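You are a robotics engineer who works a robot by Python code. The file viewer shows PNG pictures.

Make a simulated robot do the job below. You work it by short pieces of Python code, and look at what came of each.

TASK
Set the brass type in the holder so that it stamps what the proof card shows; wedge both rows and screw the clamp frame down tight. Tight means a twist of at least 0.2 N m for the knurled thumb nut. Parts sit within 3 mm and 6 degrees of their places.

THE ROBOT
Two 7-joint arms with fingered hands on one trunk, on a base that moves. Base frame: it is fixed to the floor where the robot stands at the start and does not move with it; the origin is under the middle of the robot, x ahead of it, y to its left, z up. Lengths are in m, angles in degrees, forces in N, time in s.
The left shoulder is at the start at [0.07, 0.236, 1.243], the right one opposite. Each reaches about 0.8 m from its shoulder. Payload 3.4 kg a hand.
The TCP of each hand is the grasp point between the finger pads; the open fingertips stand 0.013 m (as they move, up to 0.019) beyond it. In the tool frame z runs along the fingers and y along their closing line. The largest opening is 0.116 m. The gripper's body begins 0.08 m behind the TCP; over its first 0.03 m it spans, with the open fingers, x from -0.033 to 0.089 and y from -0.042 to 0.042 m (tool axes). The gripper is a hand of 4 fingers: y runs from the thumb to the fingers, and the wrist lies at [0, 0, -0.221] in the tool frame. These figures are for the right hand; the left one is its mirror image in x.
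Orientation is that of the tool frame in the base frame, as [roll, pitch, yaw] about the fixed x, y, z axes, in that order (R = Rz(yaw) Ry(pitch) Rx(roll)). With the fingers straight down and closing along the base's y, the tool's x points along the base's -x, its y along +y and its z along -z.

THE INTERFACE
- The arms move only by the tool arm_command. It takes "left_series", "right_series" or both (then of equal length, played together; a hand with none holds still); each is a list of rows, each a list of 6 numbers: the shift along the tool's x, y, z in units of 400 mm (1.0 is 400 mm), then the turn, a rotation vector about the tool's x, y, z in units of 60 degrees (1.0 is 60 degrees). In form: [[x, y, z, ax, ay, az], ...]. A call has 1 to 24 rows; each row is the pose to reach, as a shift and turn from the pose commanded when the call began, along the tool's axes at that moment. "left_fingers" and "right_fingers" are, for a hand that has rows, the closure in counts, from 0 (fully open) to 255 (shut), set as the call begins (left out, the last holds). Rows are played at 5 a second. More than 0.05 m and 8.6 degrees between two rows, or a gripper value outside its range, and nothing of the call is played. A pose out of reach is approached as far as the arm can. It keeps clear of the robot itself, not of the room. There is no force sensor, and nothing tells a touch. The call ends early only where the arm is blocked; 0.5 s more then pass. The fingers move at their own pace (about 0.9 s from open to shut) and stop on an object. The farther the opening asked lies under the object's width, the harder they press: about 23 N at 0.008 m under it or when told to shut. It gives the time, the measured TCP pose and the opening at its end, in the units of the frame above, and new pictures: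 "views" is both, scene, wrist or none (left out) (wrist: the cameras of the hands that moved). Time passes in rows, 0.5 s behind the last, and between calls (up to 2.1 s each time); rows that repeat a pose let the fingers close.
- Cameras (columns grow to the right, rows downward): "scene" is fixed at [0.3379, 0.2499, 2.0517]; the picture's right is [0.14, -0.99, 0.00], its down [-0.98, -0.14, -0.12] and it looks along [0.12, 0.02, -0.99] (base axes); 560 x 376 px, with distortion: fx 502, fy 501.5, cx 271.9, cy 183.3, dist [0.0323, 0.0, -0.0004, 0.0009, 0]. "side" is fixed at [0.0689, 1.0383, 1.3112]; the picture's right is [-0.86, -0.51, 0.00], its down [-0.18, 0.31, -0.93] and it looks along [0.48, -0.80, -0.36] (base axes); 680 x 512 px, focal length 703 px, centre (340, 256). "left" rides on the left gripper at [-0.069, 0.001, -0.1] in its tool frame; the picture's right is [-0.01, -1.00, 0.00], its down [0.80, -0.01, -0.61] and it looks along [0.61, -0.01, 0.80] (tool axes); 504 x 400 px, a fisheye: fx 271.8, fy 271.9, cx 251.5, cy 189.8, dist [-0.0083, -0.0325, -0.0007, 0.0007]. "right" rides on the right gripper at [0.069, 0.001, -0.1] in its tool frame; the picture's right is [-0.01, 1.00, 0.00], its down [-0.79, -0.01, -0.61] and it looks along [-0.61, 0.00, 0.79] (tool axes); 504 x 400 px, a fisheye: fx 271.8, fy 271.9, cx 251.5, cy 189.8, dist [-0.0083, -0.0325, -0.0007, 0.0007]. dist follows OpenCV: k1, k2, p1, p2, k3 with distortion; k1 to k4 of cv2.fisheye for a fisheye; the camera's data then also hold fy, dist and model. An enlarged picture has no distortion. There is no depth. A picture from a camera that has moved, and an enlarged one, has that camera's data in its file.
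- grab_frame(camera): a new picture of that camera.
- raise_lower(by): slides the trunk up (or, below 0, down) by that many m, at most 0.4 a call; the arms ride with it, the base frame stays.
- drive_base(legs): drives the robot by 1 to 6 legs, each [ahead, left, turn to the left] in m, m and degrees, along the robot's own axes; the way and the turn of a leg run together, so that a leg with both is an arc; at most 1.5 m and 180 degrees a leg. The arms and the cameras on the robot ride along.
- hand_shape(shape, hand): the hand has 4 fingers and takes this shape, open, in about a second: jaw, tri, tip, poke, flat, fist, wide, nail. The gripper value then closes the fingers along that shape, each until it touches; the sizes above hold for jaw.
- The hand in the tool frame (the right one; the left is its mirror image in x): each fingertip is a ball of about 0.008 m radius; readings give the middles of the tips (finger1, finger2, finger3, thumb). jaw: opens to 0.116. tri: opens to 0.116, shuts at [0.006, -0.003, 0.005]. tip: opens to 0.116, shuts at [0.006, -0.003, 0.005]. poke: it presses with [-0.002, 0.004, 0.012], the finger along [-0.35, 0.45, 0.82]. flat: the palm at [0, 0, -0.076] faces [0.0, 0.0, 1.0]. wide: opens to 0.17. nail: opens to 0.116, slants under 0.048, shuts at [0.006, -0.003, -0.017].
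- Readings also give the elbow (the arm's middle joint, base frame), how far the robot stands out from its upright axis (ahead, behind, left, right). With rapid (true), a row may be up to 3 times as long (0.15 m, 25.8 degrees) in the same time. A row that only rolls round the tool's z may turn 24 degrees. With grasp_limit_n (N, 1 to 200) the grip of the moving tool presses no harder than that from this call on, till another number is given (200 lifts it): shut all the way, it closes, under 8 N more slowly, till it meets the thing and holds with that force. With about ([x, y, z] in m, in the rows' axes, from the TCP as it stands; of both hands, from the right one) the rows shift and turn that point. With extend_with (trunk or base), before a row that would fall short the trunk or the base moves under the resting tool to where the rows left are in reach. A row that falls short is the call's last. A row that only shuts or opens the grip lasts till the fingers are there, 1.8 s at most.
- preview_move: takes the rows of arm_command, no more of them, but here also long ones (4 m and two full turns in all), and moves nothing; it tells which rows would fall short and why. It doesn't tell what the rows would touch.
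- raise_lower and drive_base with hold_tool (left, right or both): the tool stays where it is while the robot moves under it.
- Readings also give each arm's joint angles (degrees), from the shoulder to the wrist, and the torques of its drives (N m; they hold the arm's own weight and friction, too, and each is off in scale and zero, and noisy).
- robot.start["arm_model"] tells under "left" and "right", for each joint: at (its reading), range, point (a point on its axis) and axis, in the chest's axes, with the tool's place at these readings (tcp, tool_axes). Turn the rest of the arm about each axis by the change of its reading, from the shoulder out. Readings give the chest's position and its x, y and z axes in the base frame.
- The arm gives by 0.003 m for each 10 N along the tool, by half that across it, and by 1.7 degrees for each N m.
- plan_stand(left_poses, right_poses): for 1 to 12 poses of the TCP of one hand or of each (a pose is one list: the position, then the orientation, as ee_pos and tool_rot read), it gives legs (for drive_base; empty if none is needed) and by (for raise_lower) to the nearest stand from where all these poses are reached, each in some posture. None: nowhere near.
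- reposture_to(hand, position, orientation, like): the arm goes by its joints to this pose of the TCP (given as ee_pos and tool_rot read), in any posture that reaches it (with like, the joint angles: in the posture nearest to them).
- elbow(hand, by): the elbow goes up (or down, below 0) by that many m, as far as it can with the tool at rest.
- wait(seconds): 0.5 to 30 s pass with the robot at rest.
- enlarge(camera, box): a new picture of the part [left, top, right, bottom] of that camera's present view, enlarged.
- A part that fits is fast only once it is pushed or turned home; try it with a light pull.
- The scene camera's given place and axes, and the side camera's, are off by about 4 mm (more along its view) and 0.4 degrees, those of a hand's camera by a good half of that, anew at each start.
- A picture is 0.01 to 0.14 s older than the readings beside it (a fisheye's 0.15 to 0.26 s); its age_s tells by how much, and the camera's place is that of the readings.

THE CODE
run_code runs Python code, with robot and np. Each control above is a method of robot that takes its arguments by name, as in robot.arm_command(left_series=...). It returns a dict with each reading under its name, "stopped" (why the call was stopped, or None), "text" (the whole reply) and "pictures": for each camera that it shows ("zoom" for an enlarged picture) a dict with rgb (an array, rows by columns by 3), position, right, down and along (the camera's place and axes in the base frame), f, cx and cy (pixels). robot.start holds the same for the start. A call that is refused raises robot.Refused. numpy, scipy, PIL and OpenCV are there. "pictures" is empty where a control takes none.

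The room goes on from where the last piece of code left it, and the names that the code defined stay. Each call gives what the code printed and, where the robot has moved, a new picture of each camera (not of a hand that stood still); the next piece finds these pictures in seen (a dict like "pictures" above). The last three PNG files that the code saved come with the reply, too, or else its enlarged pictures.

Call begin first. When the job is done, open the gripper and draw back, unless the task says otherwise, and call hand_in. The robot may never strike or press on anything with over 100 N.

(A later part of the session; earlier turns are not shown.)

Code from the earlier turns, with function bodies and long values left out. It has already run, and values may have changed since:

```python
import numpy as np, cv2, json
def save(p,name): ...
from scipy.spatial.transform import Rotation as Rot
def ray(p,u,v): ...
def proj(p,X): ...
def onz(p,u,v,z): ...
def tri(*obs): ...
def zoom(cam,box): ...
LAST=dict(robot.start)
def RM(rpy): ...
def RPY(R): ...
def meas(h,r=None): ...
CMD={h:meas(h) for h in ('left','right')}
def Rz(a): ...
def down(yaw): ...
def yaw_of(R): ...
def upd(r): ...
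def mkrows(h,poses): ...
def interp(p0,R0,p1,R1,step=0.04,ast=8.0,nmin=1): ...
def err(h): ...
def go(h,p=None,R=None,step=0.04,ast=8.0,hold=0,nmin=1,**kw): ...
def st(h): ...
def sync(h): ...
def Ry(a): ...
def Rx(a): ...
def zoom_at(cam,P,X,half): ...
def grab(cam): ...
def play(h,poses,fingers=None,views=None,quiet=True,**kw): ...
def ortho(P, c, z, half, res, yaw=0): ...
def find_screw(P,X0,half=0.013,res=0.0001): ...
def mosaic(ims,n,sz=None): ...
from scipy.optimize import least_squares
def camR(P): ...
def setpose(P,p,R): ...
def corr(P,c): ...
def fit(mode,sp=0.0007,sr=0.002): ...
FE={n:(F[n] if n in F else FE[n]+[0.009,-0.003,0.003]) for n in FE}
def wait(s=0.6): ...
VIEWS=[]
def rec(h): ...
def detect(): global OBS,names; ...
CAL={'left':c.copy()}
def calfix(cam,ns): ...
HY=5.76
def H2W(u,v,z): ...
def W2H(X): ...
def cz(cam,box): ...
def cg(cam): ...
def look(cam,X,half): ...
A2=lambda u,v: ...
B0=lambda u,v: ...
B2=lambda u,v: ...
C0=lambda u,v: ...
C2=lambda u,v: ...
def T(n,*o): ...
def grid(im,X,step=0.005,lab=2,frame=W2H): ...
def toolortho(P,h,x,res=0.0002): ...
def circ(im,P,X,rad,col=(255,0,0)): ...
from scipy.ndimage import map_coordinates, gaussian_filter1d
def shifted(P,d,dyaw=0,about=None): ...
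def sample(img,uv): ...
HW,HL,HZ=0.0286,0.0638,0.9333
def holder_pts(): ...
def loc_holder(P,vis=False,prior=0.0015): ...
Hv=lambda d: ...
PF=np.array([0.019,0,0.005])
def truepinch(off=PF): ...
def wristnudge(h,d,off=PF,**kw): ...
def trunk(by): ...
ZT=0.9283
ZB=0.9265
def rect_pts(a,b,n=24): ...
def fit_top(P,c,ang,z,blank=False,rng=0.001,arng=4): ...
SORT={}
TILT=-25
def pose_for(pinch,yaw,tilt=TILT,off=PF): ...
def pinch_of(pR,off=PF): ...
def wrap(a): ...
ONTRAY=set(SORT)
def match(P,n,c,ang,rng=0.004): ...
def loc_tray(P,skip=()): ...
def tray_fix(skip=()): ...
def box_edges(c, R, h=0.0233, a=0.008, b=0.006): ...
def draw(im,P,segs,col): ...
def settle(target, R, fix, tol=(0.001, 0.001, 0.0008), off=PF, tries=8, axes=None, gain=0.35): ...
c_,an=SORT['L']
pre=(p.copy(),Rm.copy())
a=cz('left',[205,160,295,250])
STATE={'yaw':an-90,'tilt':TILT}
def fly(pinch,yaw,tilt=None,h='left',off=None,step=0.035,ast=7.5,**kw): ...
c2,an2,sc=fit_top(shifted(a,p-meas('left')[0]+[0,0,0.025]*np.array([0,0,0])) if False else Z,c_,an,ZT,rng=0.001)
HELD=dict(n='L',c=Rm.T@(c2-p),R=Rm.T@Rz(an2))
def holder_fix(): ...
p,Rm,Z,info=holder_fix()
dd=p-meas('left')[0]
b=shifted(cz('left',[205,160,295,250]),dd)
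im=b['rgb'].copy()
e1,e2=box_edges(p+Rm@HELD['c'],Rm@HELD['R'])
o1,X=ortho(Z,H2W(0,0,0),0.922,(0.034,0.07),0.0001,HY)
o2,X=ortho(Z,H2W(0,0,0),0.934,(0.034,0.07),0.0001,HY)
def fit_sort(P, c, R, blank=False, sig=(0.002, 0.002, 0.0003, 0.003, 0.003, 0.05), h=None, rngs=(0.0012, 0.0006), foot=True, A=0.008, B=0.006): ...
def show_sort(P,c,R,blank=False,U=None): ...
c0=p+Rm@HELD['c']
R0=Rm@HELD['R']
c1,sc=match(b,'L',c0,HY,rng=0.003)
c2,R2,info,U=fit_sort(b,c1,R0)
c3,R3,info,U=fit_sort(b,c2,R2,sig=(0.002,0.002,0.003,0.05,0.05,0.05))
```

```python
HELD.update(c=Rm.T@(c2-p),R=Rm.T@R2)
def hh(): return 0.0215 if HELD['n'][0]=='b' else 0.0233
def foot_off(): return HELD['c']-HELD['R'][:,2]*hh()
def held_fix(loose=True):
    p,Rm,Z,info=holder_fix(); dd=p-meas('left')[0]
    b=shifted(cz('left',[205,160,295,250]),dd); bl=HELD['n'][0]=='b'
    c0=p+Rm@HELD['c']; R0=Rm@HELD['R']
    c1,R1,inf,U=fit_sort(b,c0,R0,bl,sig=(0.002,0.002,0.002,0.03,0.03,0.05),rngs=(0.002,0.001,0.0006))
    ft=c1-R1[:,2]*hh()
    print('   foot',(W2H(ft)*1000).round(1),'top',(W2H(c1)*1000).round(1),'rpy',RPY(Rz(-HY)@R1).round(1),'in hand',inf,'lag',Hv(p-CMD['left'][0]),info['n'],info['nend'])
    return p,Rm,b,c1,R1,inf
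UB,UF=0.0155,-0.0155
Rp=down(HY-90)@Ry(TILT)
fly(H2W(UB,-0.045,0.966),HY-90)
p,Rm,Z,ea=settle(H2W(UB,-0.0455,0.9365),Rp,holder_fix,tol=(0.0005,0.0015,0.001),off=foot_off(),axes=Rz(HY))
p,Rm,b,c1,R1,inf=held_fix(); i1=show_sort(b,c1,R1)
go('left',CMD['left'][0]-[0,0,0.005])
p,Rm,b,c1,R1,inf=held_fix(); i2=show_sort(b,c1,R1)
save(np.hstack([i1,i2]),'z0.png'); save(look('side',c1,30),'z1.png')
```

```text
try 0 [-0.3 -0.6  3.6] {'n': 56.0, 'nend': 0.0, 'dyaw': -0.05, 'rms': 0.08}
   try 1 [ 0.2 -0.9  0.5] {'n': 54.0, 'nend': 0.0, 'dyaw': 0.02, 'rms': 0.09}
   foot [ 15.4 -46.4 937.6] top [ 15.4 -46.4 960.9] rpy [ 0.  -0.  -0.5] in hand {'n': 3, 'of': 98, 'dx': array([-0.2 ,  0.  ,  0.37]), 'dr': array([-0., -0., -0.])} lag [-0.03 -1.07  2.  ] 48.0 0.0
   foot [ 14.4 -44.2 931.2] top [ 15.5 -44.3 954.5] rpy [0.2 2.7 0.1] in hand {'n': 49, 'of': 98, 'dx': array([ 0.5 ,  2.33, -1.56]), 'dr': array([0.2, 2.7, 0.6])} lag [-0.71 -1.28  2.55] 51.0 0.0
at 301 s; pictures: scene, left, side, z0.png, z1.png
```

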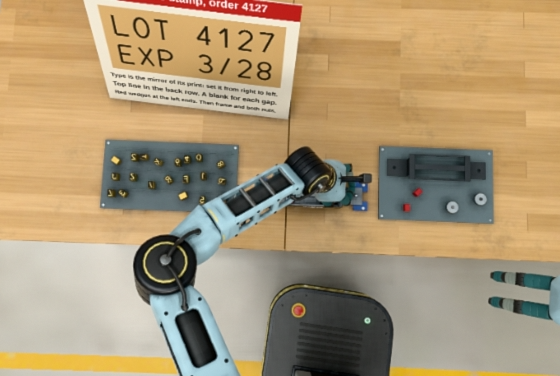

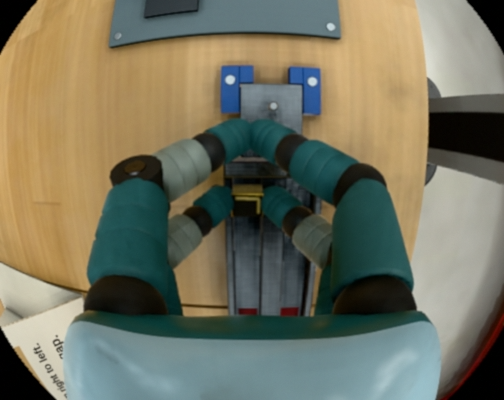

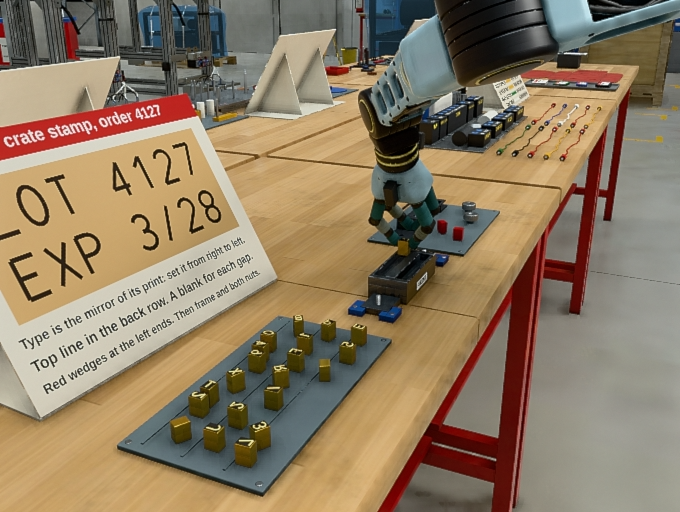

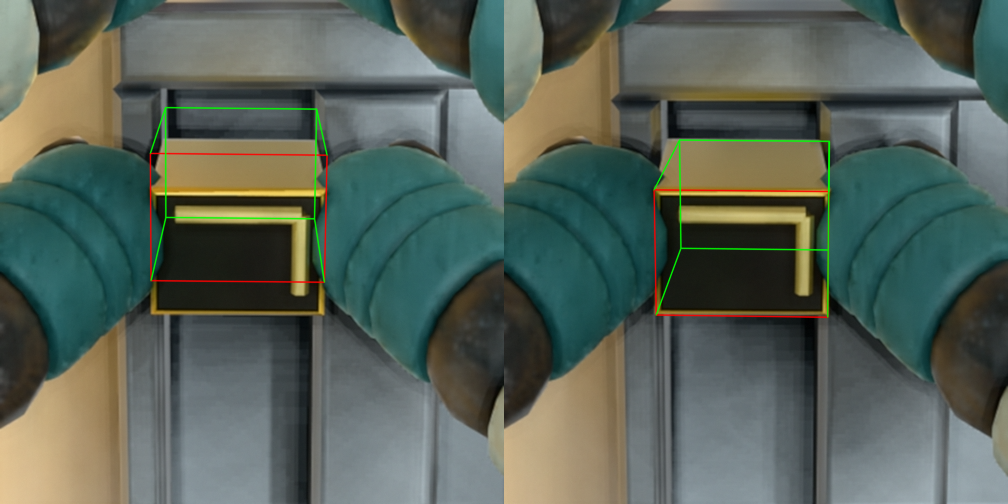

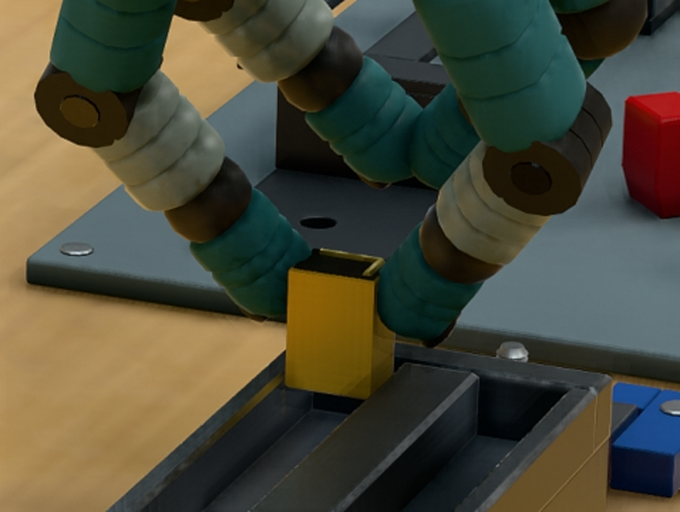

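```python
M=[];MR=[]
for V in VIEWS:
    p_,R_=V['meas']; M.append(R_.T@(V['P']['position']-p_)); MR.append(Rot.from_matrix(R_.T@camR(V['P'])).as_rotvec())
M=np.array(M); print(M.mean(0),M.std(0)*1000,np.degrees(np.std(MR,0)))
for k in range(3):
    g=robot.grab_frame(camera='left'); P=g['pictures']['left']; z=zoom('left',[205,160,295,250]); 
    print(P['position'],z['position'],z['cx'],z['cy'],z['f'],LAST['left_ee_pos'],meas('left')[1].T@(P['position']-meas('left')[0])); wait(0.5)
print(b['cx'],b['cy'],b['f'],HELD)
```

```text
[-0.0696  0.0005 -0.0994] [1.2969 1.2769 0.6824] [0.0839 0.0868 0.0863]
[0.4962 0.0897 1.081 ] [0.4962 0.0897 1.081 ] 260.2 165.7 1482.2 [0.4938, 0.1097, 0.9627] [-0.0682  0.0002 -0.0987]
[0.4961 0.0897 1.0811] [0.4961 0.0897 1.0811] 260.2 165.7 1482.2 [0.4938, 0.1097, 0.9627] [-0.0683  0.0001 -0.0988]
[0.4962 0.0897 1.0811] [0.4962 0.0897 1.0811] 260.2 165.7 1482.2 [0.4938, 0.1097, 0.9627] [-0.0683  0.0002 -0.0988]
260.2 165.7 1482.2 {'n': 'L', 'c': array([0.0173, 0.0009, 0.0011]), 'R': array([[-0.0008,  0.906 , -0.4234],
       [ 1.    , -0.0008, -0.0035],
       [-0.0036, -0.4234, -0.9059]])}
at 303 s; pictures: scene, side, 735_zoom.png, 738_zoom.png, 741_zoom.png
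```

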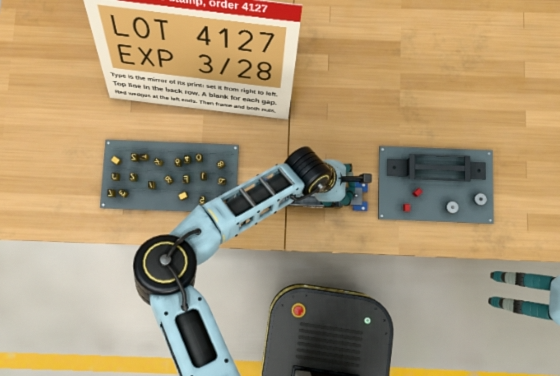

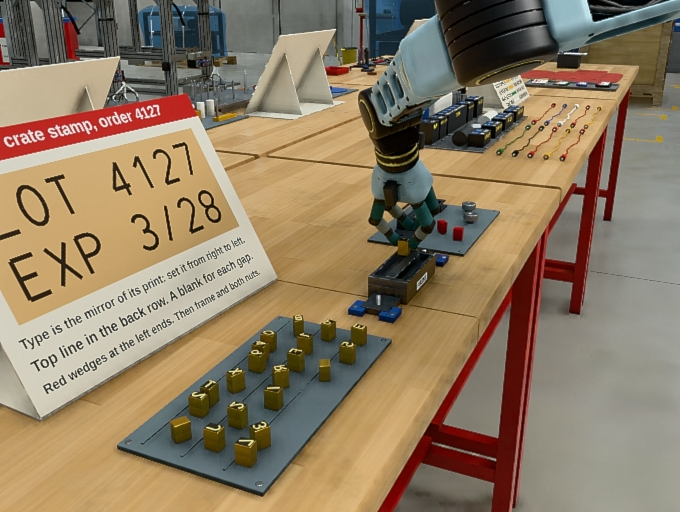

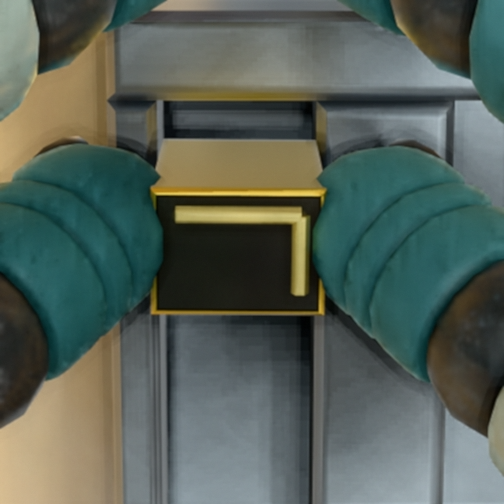

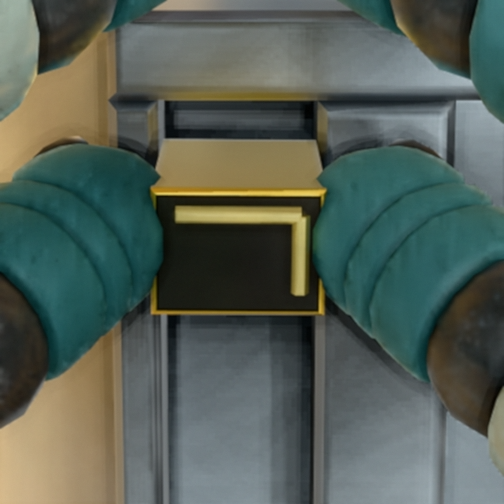

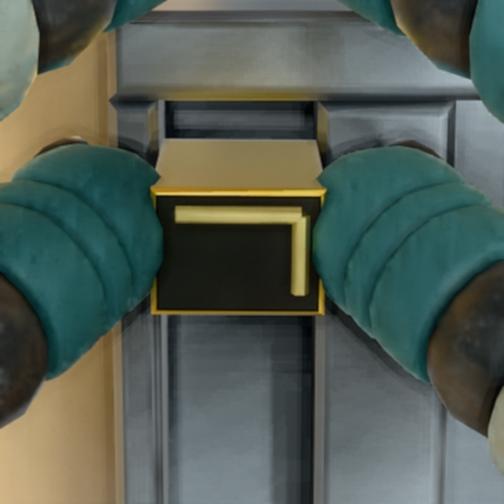

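```python
MR0=Rot.from_rotvec(np.array(MR)).mean().as_matrix(); M0=np.array([-0.0693,0.0007,-0.0997])
MOUNT={'left':(M0+MR0@CAL['left'][:3],MR0@Rot.from_rotvec(CAL['left'][3:]).as_matrix())}
def toolpose(P,h='left'):
    R=camR(P)@MOUNT[h][1].T; return np.array(P['position'])-R@MOUNT[h][0],R
def holder_fix():
    wait(0.5); Z=cz('left',[100,10,400,310]); dd,info=loc_holder(Z,prior=0.0008); Z=shifted(Z,dd); p,R=toolpose(Z)
    return p,R,Z,{k:round(float(v),2) for k,v in info.items()}
def tray_fix(skip=()):
    wait(0.5); Z=cz('left',[110,20,390,300]); dd,info=loc_tray(Z,skip); Z=shifted(Z,dd); p,R=toolpose(Z)
    return p,R,Z,info
def close_view(Z,box=[205,160,295,250]):
    return setpose(zoom('left',box),Z['position'],camR(Z))
# in-hand pose again, in the camera-derived tool frame
p_,R_=toolpose(b)
c1,sc=match(b,'L',c1,HY,rng=0.003)
c2,R2,inf,U=fit_sort(b,c1,Rz(HY),sig=(0.002,0.002,0.003,0.003,0.003,0.05)); print(inf,R_.T@(c2-p_))
HELD.update(c=R_.T@(c2-p_),R=R_.T@R2)
def held_fix():
    p,Rm,Z,info=holder_fix(); b=close_view(Z); bl=HELD['n'][0]=='b'
    c0=p+Rm@HELD['c']; R0=Rm@HELD['R']
    c1,R1,inf,U=fit_sort(b,c0,R0,bl,sig=(0.002,0.002,0.002,0.03,0.01,0.05),rngs=(0.001,0.0006))
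    ft=c1-R1[:,2]*hh()
    print('   foot',(W2H(ft)*1000).round(1),'top',(W2H(c1)*1000).round(1),'rpy',RPY(Rz(-HY)@R1).round(1),'inhand n',inf['n'],inf['dx'],inf['dr'],'lag',Hv(p-CMD['left'][0]),info['n'],info['nend'])
    return p,Rm,b,c1,R1,inf
p,Rm,b,c1,R1,inf=held_fix(); i1=show_sort(b,c1,R1)
for k in range(3):
    go('left',CMD['left'][0]-[0,0,0.002]); p,Rm,b,c1,R1,inf=held_fix()
    if W2H(c1)[2]<0.9495: break
i2=show_sort(b,c1,R1)
save(np.hstack([i1,i2]),'z0.png'); save(look('side',c1,30),'z1.png')
```

```text
{'n': 49, 'of': 98, 'dx': array([ 0.16, -0.01,  0.03]), 'dr': array([ 0.1,  2.1, -0.3])} [0.0187 0.0017 0.0008]
   foot [ 14.3 -44.6 931.2] top [ 15.6 -44.4 954.5] rpy [-0.5  3.3  0.2] inhand n 44 [ 0.05 -0.08  0.27] [-0.7  1.1  0.5] lag [-0.83 -0.35  0.91] 52.0 0.0
   foot [ 14.3 -43.9 929.2] top [ 15.7 -44.  952.5] rpy [0.2 3.6 0.4] inhand n 45 [ 0.07  0.   -0.03] [0.1 1.5 0.6] lag [-0.71 -0.06  1.25] 52.0 0.0
   foot [ 14.  -43.9 927.2] top [ 16.1 -44.  950.4] rpy [0.3 5.2 0.7] inhand n 51 [ 0.08 -0.03  0.09] [0.2 3.  0.9] lag [-0.39 -0.06  1.02] 59.0 0.0
   foot [ 14.  -44.7 925.8] top [ 16.1 -44.7 949. ] rpy [-0.   5.2  0.8] inhand n 41 [ 0.1  -0.09  0.3 ] [-0.2  2.9  0.9] lag [-0.32 -0.65  1.44] 43.0 0.0
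at 307 s; pictures: scene, left, side, z0.png, z1.png
```

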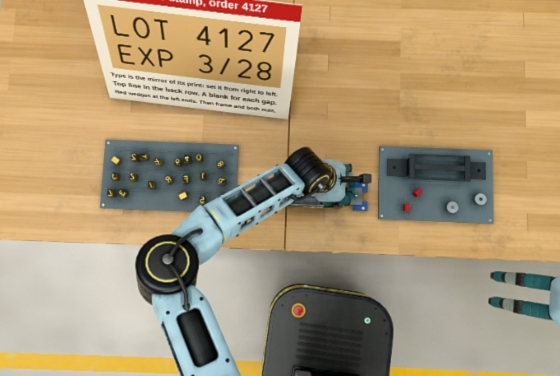

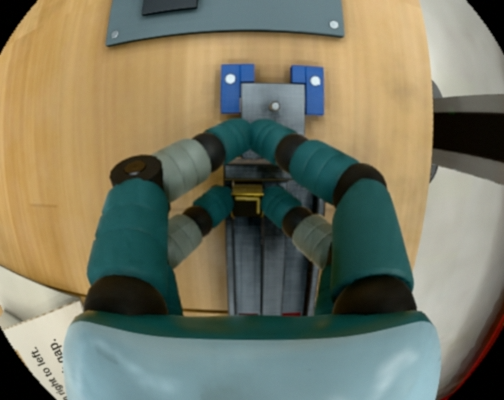

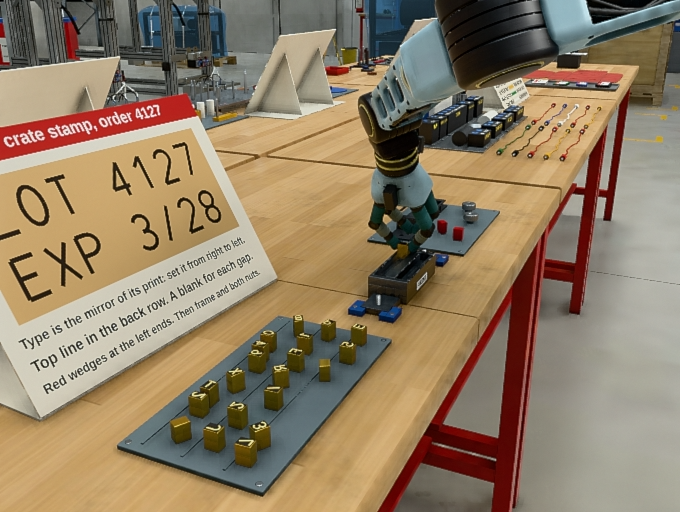

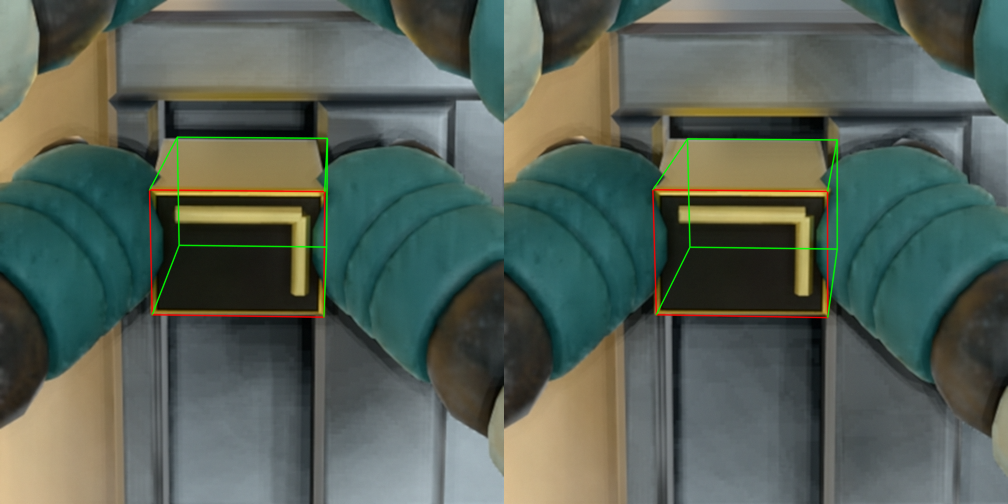

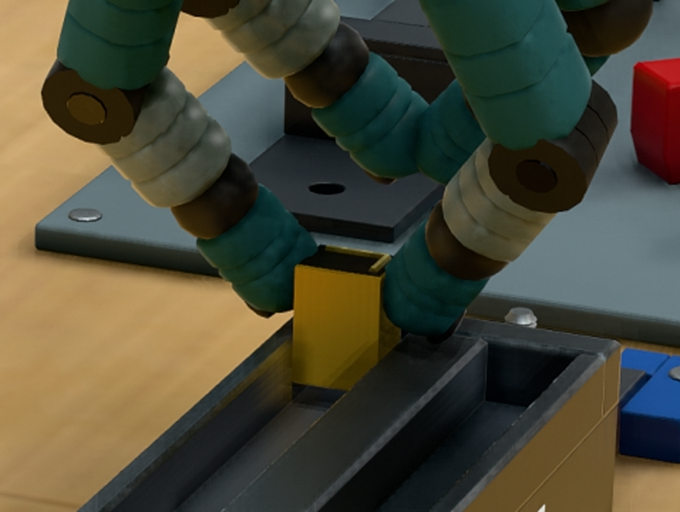

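```python
def screw_obs(P,ns):
    ob=[]
    for n in ns:
        uv=proj(P,FE[n])[0]
        if 14<uv[0]<P['rgb'].shape[1]-14 and 14<uv[1]<P['rgb'].shape[0]-14 and (FE[n]-P['position'])@P['along']>0.02:
            u2,sc,rad,vis,X=find_screw(P,FE[n],half=0.007)
            col=vis[70,70].astype(float); ring=vis[70,[22,118]].astype(float)
            if sc>55 and np.linalg.norm(X-FE[n])<0.0027: ob.append((n,X))
    return ob
def loc_holder(P,vis=False,prior=0.0008):
    pts,nr=holder_pts(); img=cv2.GaussianBlur(P['rgb'].astype(np.float32),(0,0),0.7); H_,W_=img.shape[:2]
    x=np.zeros(4); ab=np.array(P['position']); so=screw_obs(P,['hBL','hFL','hBR','hFR'])
    for rng in (0.003,0.0015):
        Q=shifted(P,x[:3],x[3]*1000*0.1,ab)
        t=np.arange(-rng-0.001,rng+0.00101,0.0001)
        X=pts[:,None]+nr[:,None]*t[None,:,None]
        uv=proj(Q,X.reshape(-1,3)).reshape(len(pts),len(t),2)
        ok=(uv[...,0].min(1)>1)&(uv[...,0].max(1)<W_-2)&(uv[...,1].min(1)>1)&(uv[...,1].max(1)<H_-2)
        c=sample(img,uv); f=(c[...,0]-c[...,2]); 
        g=gaussian_filter1d(f,2.0,axis=1,order=1); g[:,:10]=0; g[:,-10:]=0
        j=g.argmax(1); I=np.arange(len(pts))
        ci=c[I,np.clip(j-10,0,len(t)-1)]; co=c[I,np.clip(j+10,0,len(t)-1)]
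        good=ok&(g[I,j]>2.0)&((co[:,0]-co[:,2])>30)&((ci[:,0]-ci[:,2])<15)&((ci[:,1]-ci[:,0])<0.33*ci[:,1])&(ci[:,1]>45)
        Uv=uv[I,j][good]; p_=pts[good]; n_=nr[good]
        dcam=np.stack([(Uv[:,0]-P['cx'])/P['f'],(Uv[:,1]-P['cy'])/P['f'],np.ones(len(Uv))],1)
        def res(x):
            Q=shifted(P,x[:3],x[3]*1000*0.1,ab); d=dcam@camR(Q).T; o=Q['position']
            Y=o+d*((HZ-o[2])/d[:,2])[:,None]; ss=[]
            for n,Xs in so:
                dd=Rz(x[3]*100)@(Xs-ab); ss+=list((o+dd*(FE[n][2]-o[2])/dd[2]-FE[n])[:2]/0.00015)
            return np.r_[((Y-p_)*n_).sum(1)/0.0004,ss,x[:3]/prior,x[3]/0.001]
        s=least_squares(res,x,loss='soft_l1',x_scale=0.001); x=s.x
    fe=s.fun[:len(p_)]; inl=np.abs(fe)<1; nend=int((inl&(np.abs(n_@(Rz(HY)@[0,1,0]))>0.5)).sum())
    return x[:3],dict(n=int(inl.sum()),nend=nend+100*len(so))
def held_fix(pr=True):
    p,Rm,Z,info=holder_fix(); b=close_view(Z); bl=HELD['n'][0]=='b'
    c0=p+Rm@HELD['c']; R0=Rm@HELD['R']
    c1,R1,inf,U=fit_sort(b,c0,R0,bl,sig=(0.002,0.002,0.001,0.03,0.00001,0.05),rngs=(0.001,0.0006))
    ft=c1-R1[:,2]*hh()
    if pr: print('   foot',(W2H(ft)*1000).round(1),'top',(W2H(c1)*1000).round(1),'rpy',RPY(Rz(-HY)@R1).round(1),'inhand n',inf['n'],inf['dx'],inf['dr'],'lag',Hv(p-CMD['left'][0]),info['n'],info['nend'])
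    return p,Rm,b,c1,R1,inf
HELD['R']=Rm.T@Rz(HY)
p,Rm,b,c1,R1,inf=held_fix()
go('left',CMD['left'][0]+Rz(HY)@[0,-0.0482-W2H(c1)[1],0],nmin=2); p,Rm,b,c1,R1,inf=held_fix(); i1=show_sort(b,c1,R1)
go('left',fingers=209); wait(); print(LAST['left_finger_gap'],LAST['left_fingertips'])
i2=zoom('left',[205,160,295,250])['rgb']
go('left',CMD['left'][0]+[0,0,0.03],step=0.008); p,Rm,Z,info=holder_fix(); b=close_view(Z)
c1,R1,inf,U=fit_sort(b,H2W(UB,-0.0482,0.9453),Rz(HY),sig=(0.002,0.002,0.001,0.03,0.00001,0.05),foot=False); print(W2H(c1)*1000,inf)
save(np.hstack([i1,i2,show_sort(b,c1,R1)]),'z0.png'); save(look('side',c1,30),'z1.png')
```

```text
foot [ 15.9 -43.7 925.2] top [ 15.9 -43.9 948.5] rpy [ 0.5  0.  -0.5] inhand n 44 [ 0.02  0.05 -0.17] [ 0.4 -0.  -0.5] lag [-0.5  -0.01  1.38] 49.0 200.0
   foot [ 16.  -48.  926.1] top [ 16.  -47.2 949.4] rpy [-1.8 -0.  -0.1] inhand n 40 [ 0.11 -0.28  1.03] [-1.9 -0.  -0.1] lag [-0.45  1.26  1.12] 43.0 200.0
0.0217 [[-0.0193, 0.0188, 0.0045], [0.0195, 0.0196, 0.0042], [0.0184, -0.0197, 0.0054], [-0.0189, -0.0179, 0.0048]]
[ 15.6942 -48.184  945.0564] {'n': 68, 'of': 68, 'dx': array([ 0.19,  0.02, -0.24]), 'dr': array([-1.2, -0. ,  0.1])}
at 312 s; pictures: scene, left, side, z0.png, z1.png
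```

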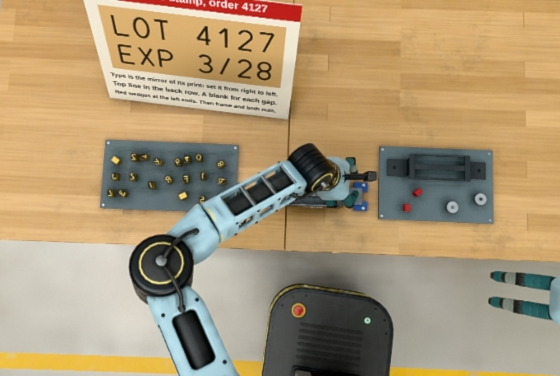

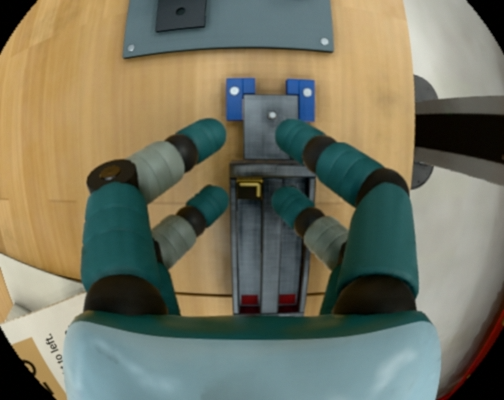

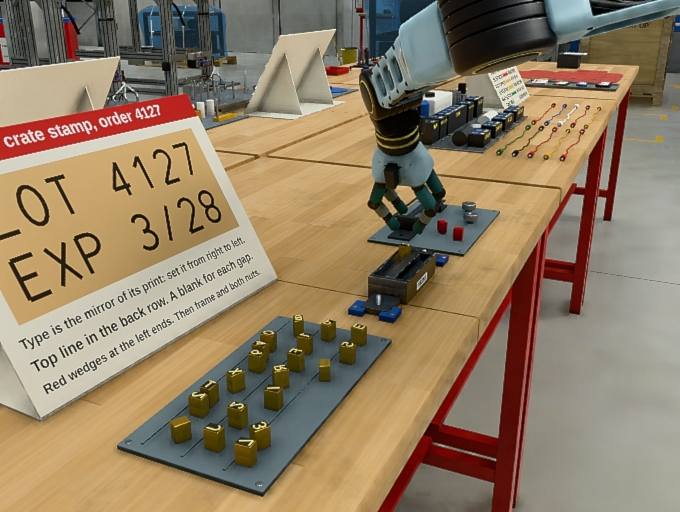

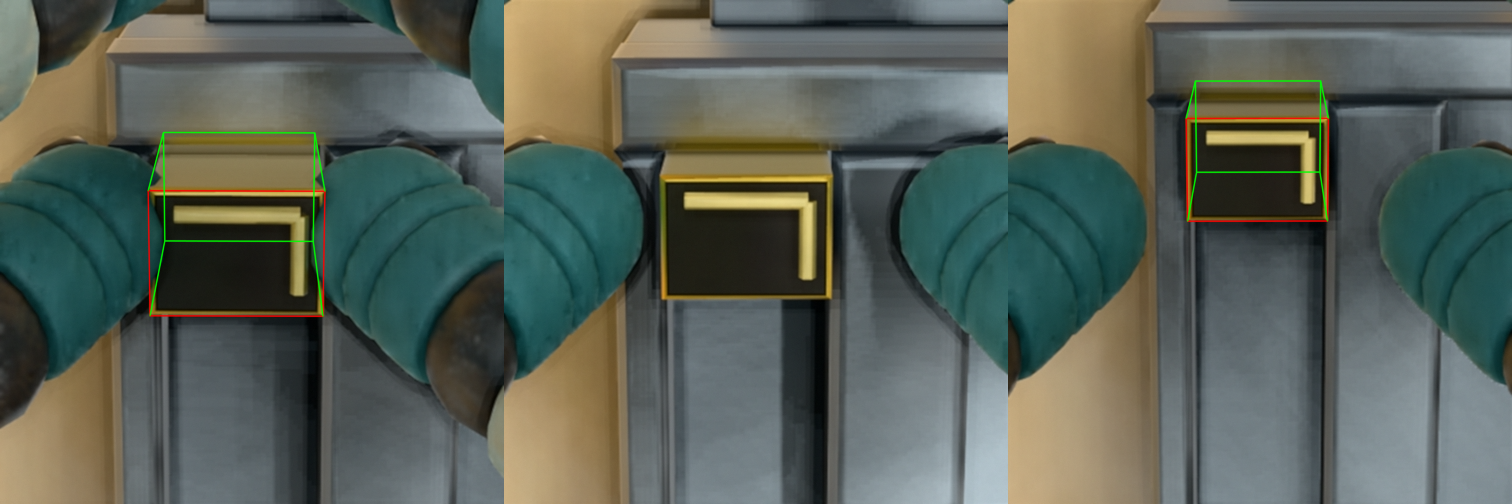

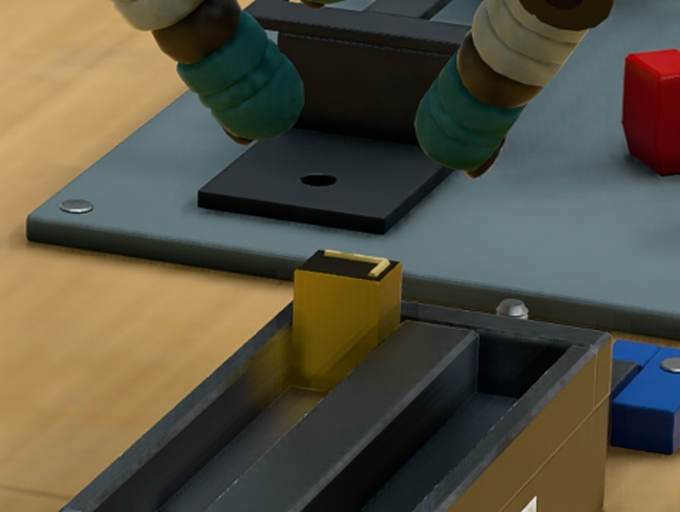

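```python
PF=np.array([0.019,0,0.004])
Zt=cz('left',[130,90,380,290]); pt,Rt=toolpose(Zt)
for nm,(u,v),x in [('tipL',(368,540),.019),('dipL',(290,613),.019),('midL',(215,690),.019),('tipR',(598,545),.019),('dipR',(682,615),.019),('midR',(750,675),.019)]:
    o,d=ray(Zt,u/2,v/2); o=Rt.T@(o-pt); d=Rt.T@d; print(nm,((o+d*(x-o[0])/d[0])*1000).round(1))
PLACED={'L':W2H(c1)}; ROW={UB:['L'],UF:[]}
def is_blank(n): return n[0]=='b'
def hof(n): return 0.0215 if is_blank(n) else 0.0233
def goto_pinch(target,R,off,fix,tol,tries=3,axes=None,lag=None,pr=True):
    A=np.eye(3) if axes is None else axes
    aim=np.array(target)-R@off-(0 if lag is None else lag)
    for k in range(tries):
        r=go('left',aim,R,step=0.008)
        if r['bad']: raise RuntimeError('blocked')
        p,Rm,Z,info=fix(); e=p+Rm@off-target; ea=A.T@e
        if pr: print('   err',(ea*1000).round(1),info)
        if np.all(np.abs(ea)<=tol): break
        if np.linalg.norm(e)>0.005: raise RuntimeError('large error')
        aim=aim-e
    return p,Rm,Z,ea
def up(z=0.995,**kw):
    q=pinch_of(CMD['left'])
    if q[2]<z-0.002: go('left',CMD['left'][0]+[0,0,z-q[2]],step=0.015,**kw)
PICS=[]
def pick(n,dyaw,depth=0.003,counts=205,force=8,shift=0.0):
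    c,an=SORT[n]; bl=is_blank(n)
    yaw=wrap(an+dyaw-60)+60; print('pick',n,'yaw',round(yaw,1))
    up(); fly(np.r_[c[:2],0.995],yaw,TILT,fingers=counts)
    fly(c+[0,0,0.014],yaw,step=0.02)
    p,Rm,Z,info=tray_fix(); b=close_view(Z)
    if not bl: c0,sc=match(b,n,np.r_[c[:2],0.9288],an,rng=0.003); c0[2]=c[2]
    else: c0,sc=c,1
    c1,R1,inf,U=fit_sort(b,c0,Rz(an),bl,sig=(0.002,0.002,0.0001,1e-5,1e-5,0.05),foot=bl)
    an1=an+inf['dr'][2]; print('   seen',Hv(c1-c),'dang',inf['dr'][2],'ncc',round(sc,2),inf['n'],info,'lag',Hv(p-CMD['left'][0]))
    if sc<0.8 or inf['n']<25 or np.linalg.norm(c1-c)>0.003: 
        PICS.append(show_sort(b,c1,R1,bl,U)); raise RuntimeError('sort not where expected')
    yaw+=an1-an; R=down(yaw)@Ry(TILT); STATE['yaw']=yaw
    p,Rm,Z,ea=goto_pinch(c1-[0,0,depth]+R[:,1]*shift,R,PF,tray_fix,(0.0007,0.0007,0.0005),axes=Rz(an1),lag=p-CMD['left'][0])
    go('left',fingers=255,grasp_limit_n=force)
    p,Rm,Z,info=tray_fix((n,)); b=close_view(Z)
    c2,R2,inf,U=fit_sort(b,c1,Rz(an1),bl,sig=(0.002,0.002,0.0001,0.01,0.003,0.05))
    HELD.update(n=n,c=Rm.T@(c2-p),R=Rm.T@R2); ONTRAY.discard(n)
    ft=LAST['left_fingertips']; print('   gripped',inf,'tips',ft[1][1],ft[2][1],'c',(HELD['c']*1000).round(1))
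    go('left',CMD['left'][0]+[0,0,0.03],step=0.008); wait(0.5)
    b=cz('left',[205,160,295,250]); p,Rm=toolpose(b)
    c3,R3,inf,U=fit_sort(b,p+Rm@HELD['c'],Rm@HELD['R'],bl,sig=(0.002,0.002,0.0003,0.03,0.01,0.05))
    print('   lifted',inf); PICS.append(show_sort(b,c3,R3,bl))
    if inf['n']<22 or np.abs(inf['dx']).max()>0.8: raise RuntimeError('grip doubtful')
    HELD.update(c=Rm.T@(c3-p),R=Rm.T@R3)
    up()
def held_yaw():
    # tool yaw minus the sort's angle
    Rw=down(STATE['yaw'])@Ry(STATE['tilt'])@HELD['R']; return wrap(STATE['yaw']-np.degrees(np.arctan2(Rw[1,0],Rw[0,0])))
def place(u,ztop=0.9485,gap=0.002,push=0.0002,rel=209,vt=None):
    n=HELD['n']; bl=is_blank(n); h=hof(n)
    vt=vt if vt is not None else (PLACED[ROW[u][-1]][1]+0.012 if ROW[u] else -0.0482)
    yaw=HY+held_yaw(); print('place',n,'yaw',round(yaw-HY,1),'v',round(vt*1000,1))
    fly(H2W(u,vt+gap,0.995),yaw); R=CMD['left'][1]; off=foot_off()
    fly(H2W(u,vt+gap,0.974),yaw)
    p,Rm,Z,ea=goto_pinch(H2W(u,vt+gap,0.950),R,off,holder_fix,(0.0007,0.0007,0.002),axes=Rz(HY))
    p,Rm,Z,ea=goto_pinch(H2W(u,vt+gap,0.9362),R,off,holder_fix,(0.00025,0.0009,0.001),axes=Rz(HY),lag=p-CMD['left'][0])
    lag0=p-CMD['left'][0]; zf=ztop-h
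    for z1 in ([0.9315,zf] if zf<0.9305 else [zf]):
        zc=W2H(p+Rm@off)[2]
        go('left',CMD['left'][0]+[0,0,z1-zc],step=0.003)
        p,Rm,b,c1,R1,inf=held_fix()
        if (p-CMD['left'][0]-lag0)[2]>0.0014 or abs(inf['dx'][1])>0.6 or c1[2]-h>z1+0.0015:
            PICS.append(show_sort(b,c1,R1,bl)); raise RuntimeError('did not go in freely')
    go('left',CMD['left'][0]+Rz(HY)@[0,vt-push-W2H(c1)[1],0],nmin=2); p,Rm,b,c1,R1,inf=held_fix()
    if W2H(c1)[1]>vt+0.0006:
        go('left',CMD['left'][0]+Rz(HY)@[0,vt-push-W2H(c1)[1],0],nmin=2); p,Rm,b,c1,R1,inf=held_fix()
    PICS.append(show_sort(b,c1,R1,bl))
    finish_place(u,vt,rel)
def finish_place(u,vt,rel=209):
    n=HELD['n']; bl=is_blank(n); h=hof(n)
    go('left',fingers=rel); wait(0.5)
    go('left',CMD['left'][0]+[0,0,0.025],step=0.008); p,Rm,Z,info=holder_fix(); b=close_view(Z)
    c0=H2W(u,vt,0.9218+h)
    if not bl: c0,sc=match(b,n,c0,HY if n not in FLIP else HY+180,rng=0.003)
    c1,R1,inf,U=fit_sort(b,c0,Rz(HY),bl,sig=(0.002,0.002,0.001 if not bl else 0.0002,0.01,0.00001,0.05),foot=False)
    print('   set',n,(W2H(c1)*1000).round(1),inf); PICS.append(show_sort(b,c1,R1,bl))
    PLACED[n]=W2H(c1); ROW[u].append(n); up()
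FLIP=set()
def flush(n=3):
    if PICS: save(mosaic([cv2.resize(i,(504,504))[60:380,60:440] if i.shape[0]==504 else cv2.resize(i,(380,320)) for i in PICS],n),'z0.png')
    PICS.clear()
try:
    pick('O',90); place(UB)
finally: flush()
```

```text
tipL [19.  17.   5.4]
dipL [ 19.   25.9 -10.1]
midL [ 19.   32.8 -23.6]
tipR [ 19.  -16.7   4.6]
dipR [ 19.  -26.7  -9.9]
midR [ 19.  -33.5 -20.6]
pick O yaw 98.4
   seen [ 0.03 -0.14 -0.06] dang 0.5 ncc 0.97 68 {'n': 7, 'res': 0.11911182885054883} lag [1.34 0.44 0.84]
   err [ 0.7 -0.4  0.7] {'n': 6, 'res': 0.0909043553597444}
   err [-0.1 -1.1 -0.6] {'n': 6, 'res': 0.08812858078166563}
   err [-0.9  0.6 -0.4] {'n': 6, 'res': 0.11591230337681946}
   gripped {'n': 51, 'of': 98, 'dx': array([-0.69, -0.35, -0.03]), 'dr': array([-0.1,  0. ,  0.1])} tips 0.0129 -0.0143 c [18.4 -0.2  0.5]
   lifted {'n': 65, 'of': 98, 'dx': array([ 0.04, -0.02, -0.04]), 'dr': array([-0.1,  0.2, -0.1])}
place O yaw 90.0 v -36.2
   err [-0.2  0.6  0.5] {'n': 85.0, 'nend': 432.0}
   err [-1.  -0.7  1.1] {'n': 88.0, 'nend': 135.0}
   err [ 0.2  0.5 -0.6] {'n': 86.0, 'nend': 235.0}
   foot [ 15.9 -33.3 930.5] top [ 16.1 -33.3 953.8] rpy [-0.   0.4 -0. ] inhand n 53 [ 0.01 -0.18 -0.55] [0.1 0.  0.2] lag [-0.47  0.98  0.48] 87.0 233.0
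   foot [ 16.  -33.6 924.2] top [ 16.1 -33.6 947.5] rpy [ 0.   0.3 -0. ] inhand n 58 [ 0.04 -0.17 -0.45] [0.2 0.  0.2] lag [-0.47  0.68 -0.06] 103.0 237.0
   foot [ 16.  -36.  924.1] top [ 16.1 -36.1 947.4] rpy [ 0.3  0.3 -0. ] inhand n 58 [ 0.04 -0.17 -0.49] [0.5 0.  0.3] lag [-0.5   0.96 -0.13] 92.0 234.0
   set O [ 16.1 -35.8 944.3] {'n': 68, 'of': 68, 'dx': array([-0.05, -0.11, -0.83]), 'dr': array([ 0.3, -0. ,  0. ])}
at 344 s; pictures: scene, left, side, z0.png
```

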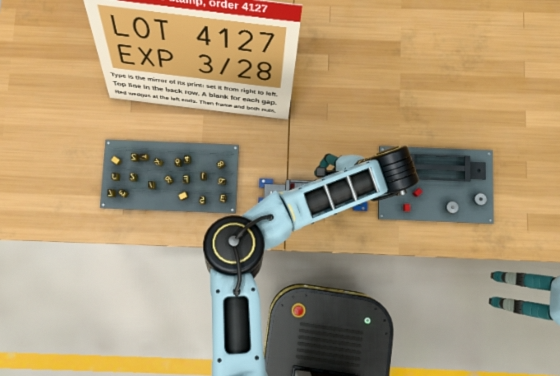

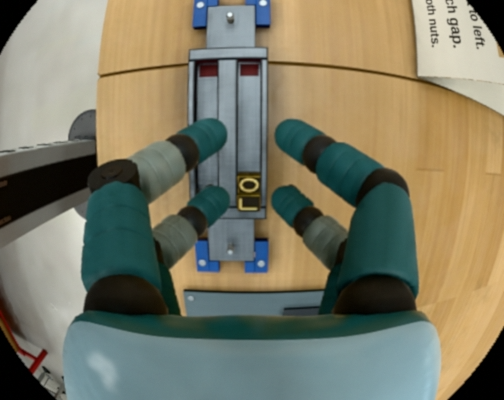

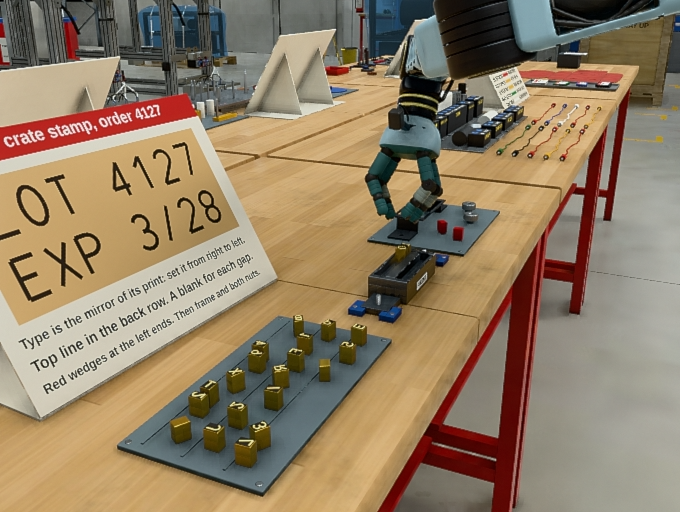

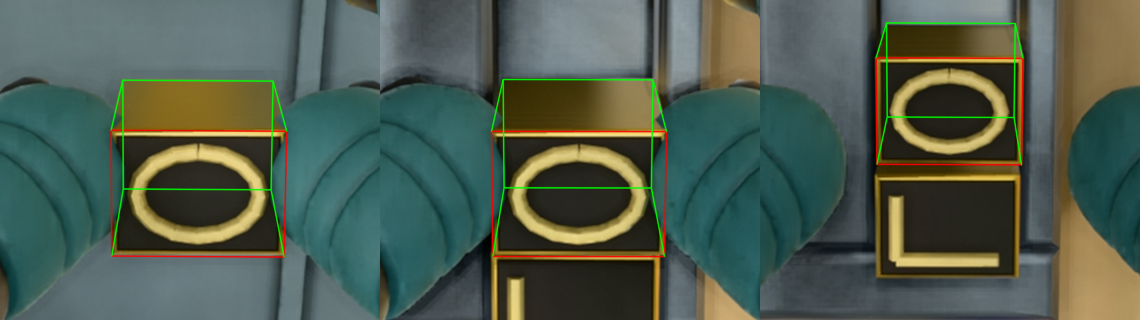

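```python
def measure(n,Z,box=None,pr=True):
    q=PLACED[n]; c0=H2W(q[0],q[1],0.9215+hof(n)); bl=is_blank(n)
    uv=proj(cg('left'),c0)[0]; b=close_view(Z,[uv[0]-45,uv[1]-45,uv[0]+45,uv[1]+45])
    sc=1
    if not bl: c0,sc=match(b,n,c0,HY if n not in FLIP else HY+180,rng=0.003)
    c1,R1,inf,U=fit_sort(b,c0,Rz(HY),bl,sig=(0.002,0.002,0.00005,0.00001,0.00001,0.05),foot=False)
    if pr: print('   ',n,(W2H(c1)*1000).round(2),'yaw',inf['dr'][2],'n',inf['n'],'ncc',round(sc,2))
    return W2H(c1),sc,inf
p,Rm,Z,info=holder_fix(); measure('L',Z); measure('O',Z)
def setdown(c,ang):
    n=HELD['n']; bl=is_blank(n); yaw=wrap(ang+held_yaw()-60)+60
    fly(np.r_[c[:2],0.995],yaw); R=CMD['left'][1]; off=foot_off()
    fly(np.r_[c[:2],0.965],yaw)
    p,Rm,Z,ea=goto_pinch(np.r_[c[:2],0.912],R,off,tray_fix,(0.002,0.002,0.002))
    p,Rm,Z,ea=goto_pinch(np.r_[c[:2],0.9056],R,off,tray_fix,(0.002,0.002,0.0009),lag=p-CMD['left'][0],tries=1)
    top=p+Rm@HELD['c']; top[2]=ZB if bl else ZT
    go('left',fingers=205); wait(0.5); go('left',CMD['left'][0]+[0,0,0.025],step=0.008)
    SORT[n]=[top,ang]; ONTRAY.add(n); PICS.append(zoom('left',[205,160,295,250])['rgb']); up()
try:
    pick('T',180,counts=212)
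    setdown(H2W(0.068,0.250,0),HY+180)
finally: flush()
```

```text
L [ 15.84 -48.69 944.79] yaw 0.0 n 63 ncc 0.97
    O [ 16.04 -35.39 944.78] yaw 0.0 n 68 ncc 0.97
pick T yaw 94.0
   seen [-0.02 -0.   -0.11] dang 0.8 ncc 0.95 68 {'n': 5, 'res': 0.05942490589450067} lag [ 0.65 -0.64 -0.9 ]
   err [-0.5  1.6  0.1] {'n': 4, 'res': 0.0913470346640688}
   err [-0.4  0.8  0.2] {'n': 4, 'res': 0.19193469398376406}
   err [ 0.2 -0.9  1. ] {'n': 4, 'res': 0.14117640911615048}
   gripped {'n': 32, 'of': 98, 'dx': array([ 0.5 , -0.01,  0.01]), 'dr': array([ 0., -0., -1.])} tips 0.0136 -0.0095 c [18.4 -0.8  1.9]
   lifted {'n': 37, 'of': 98, 'dx': array([-0.  , -0.27,  0.02]), 'dr': array([ 0.2, -0.1,  0. ])}
   err [ 1.7 -0.8 -0.9] {'n': 2, 'res': 0.034785133836479076}
   err [0.4 0.2 1. ] {'n': 2, 'res': 0.11653335060207715}
at 369 s; pictures: scene, left, side, z0.png
```

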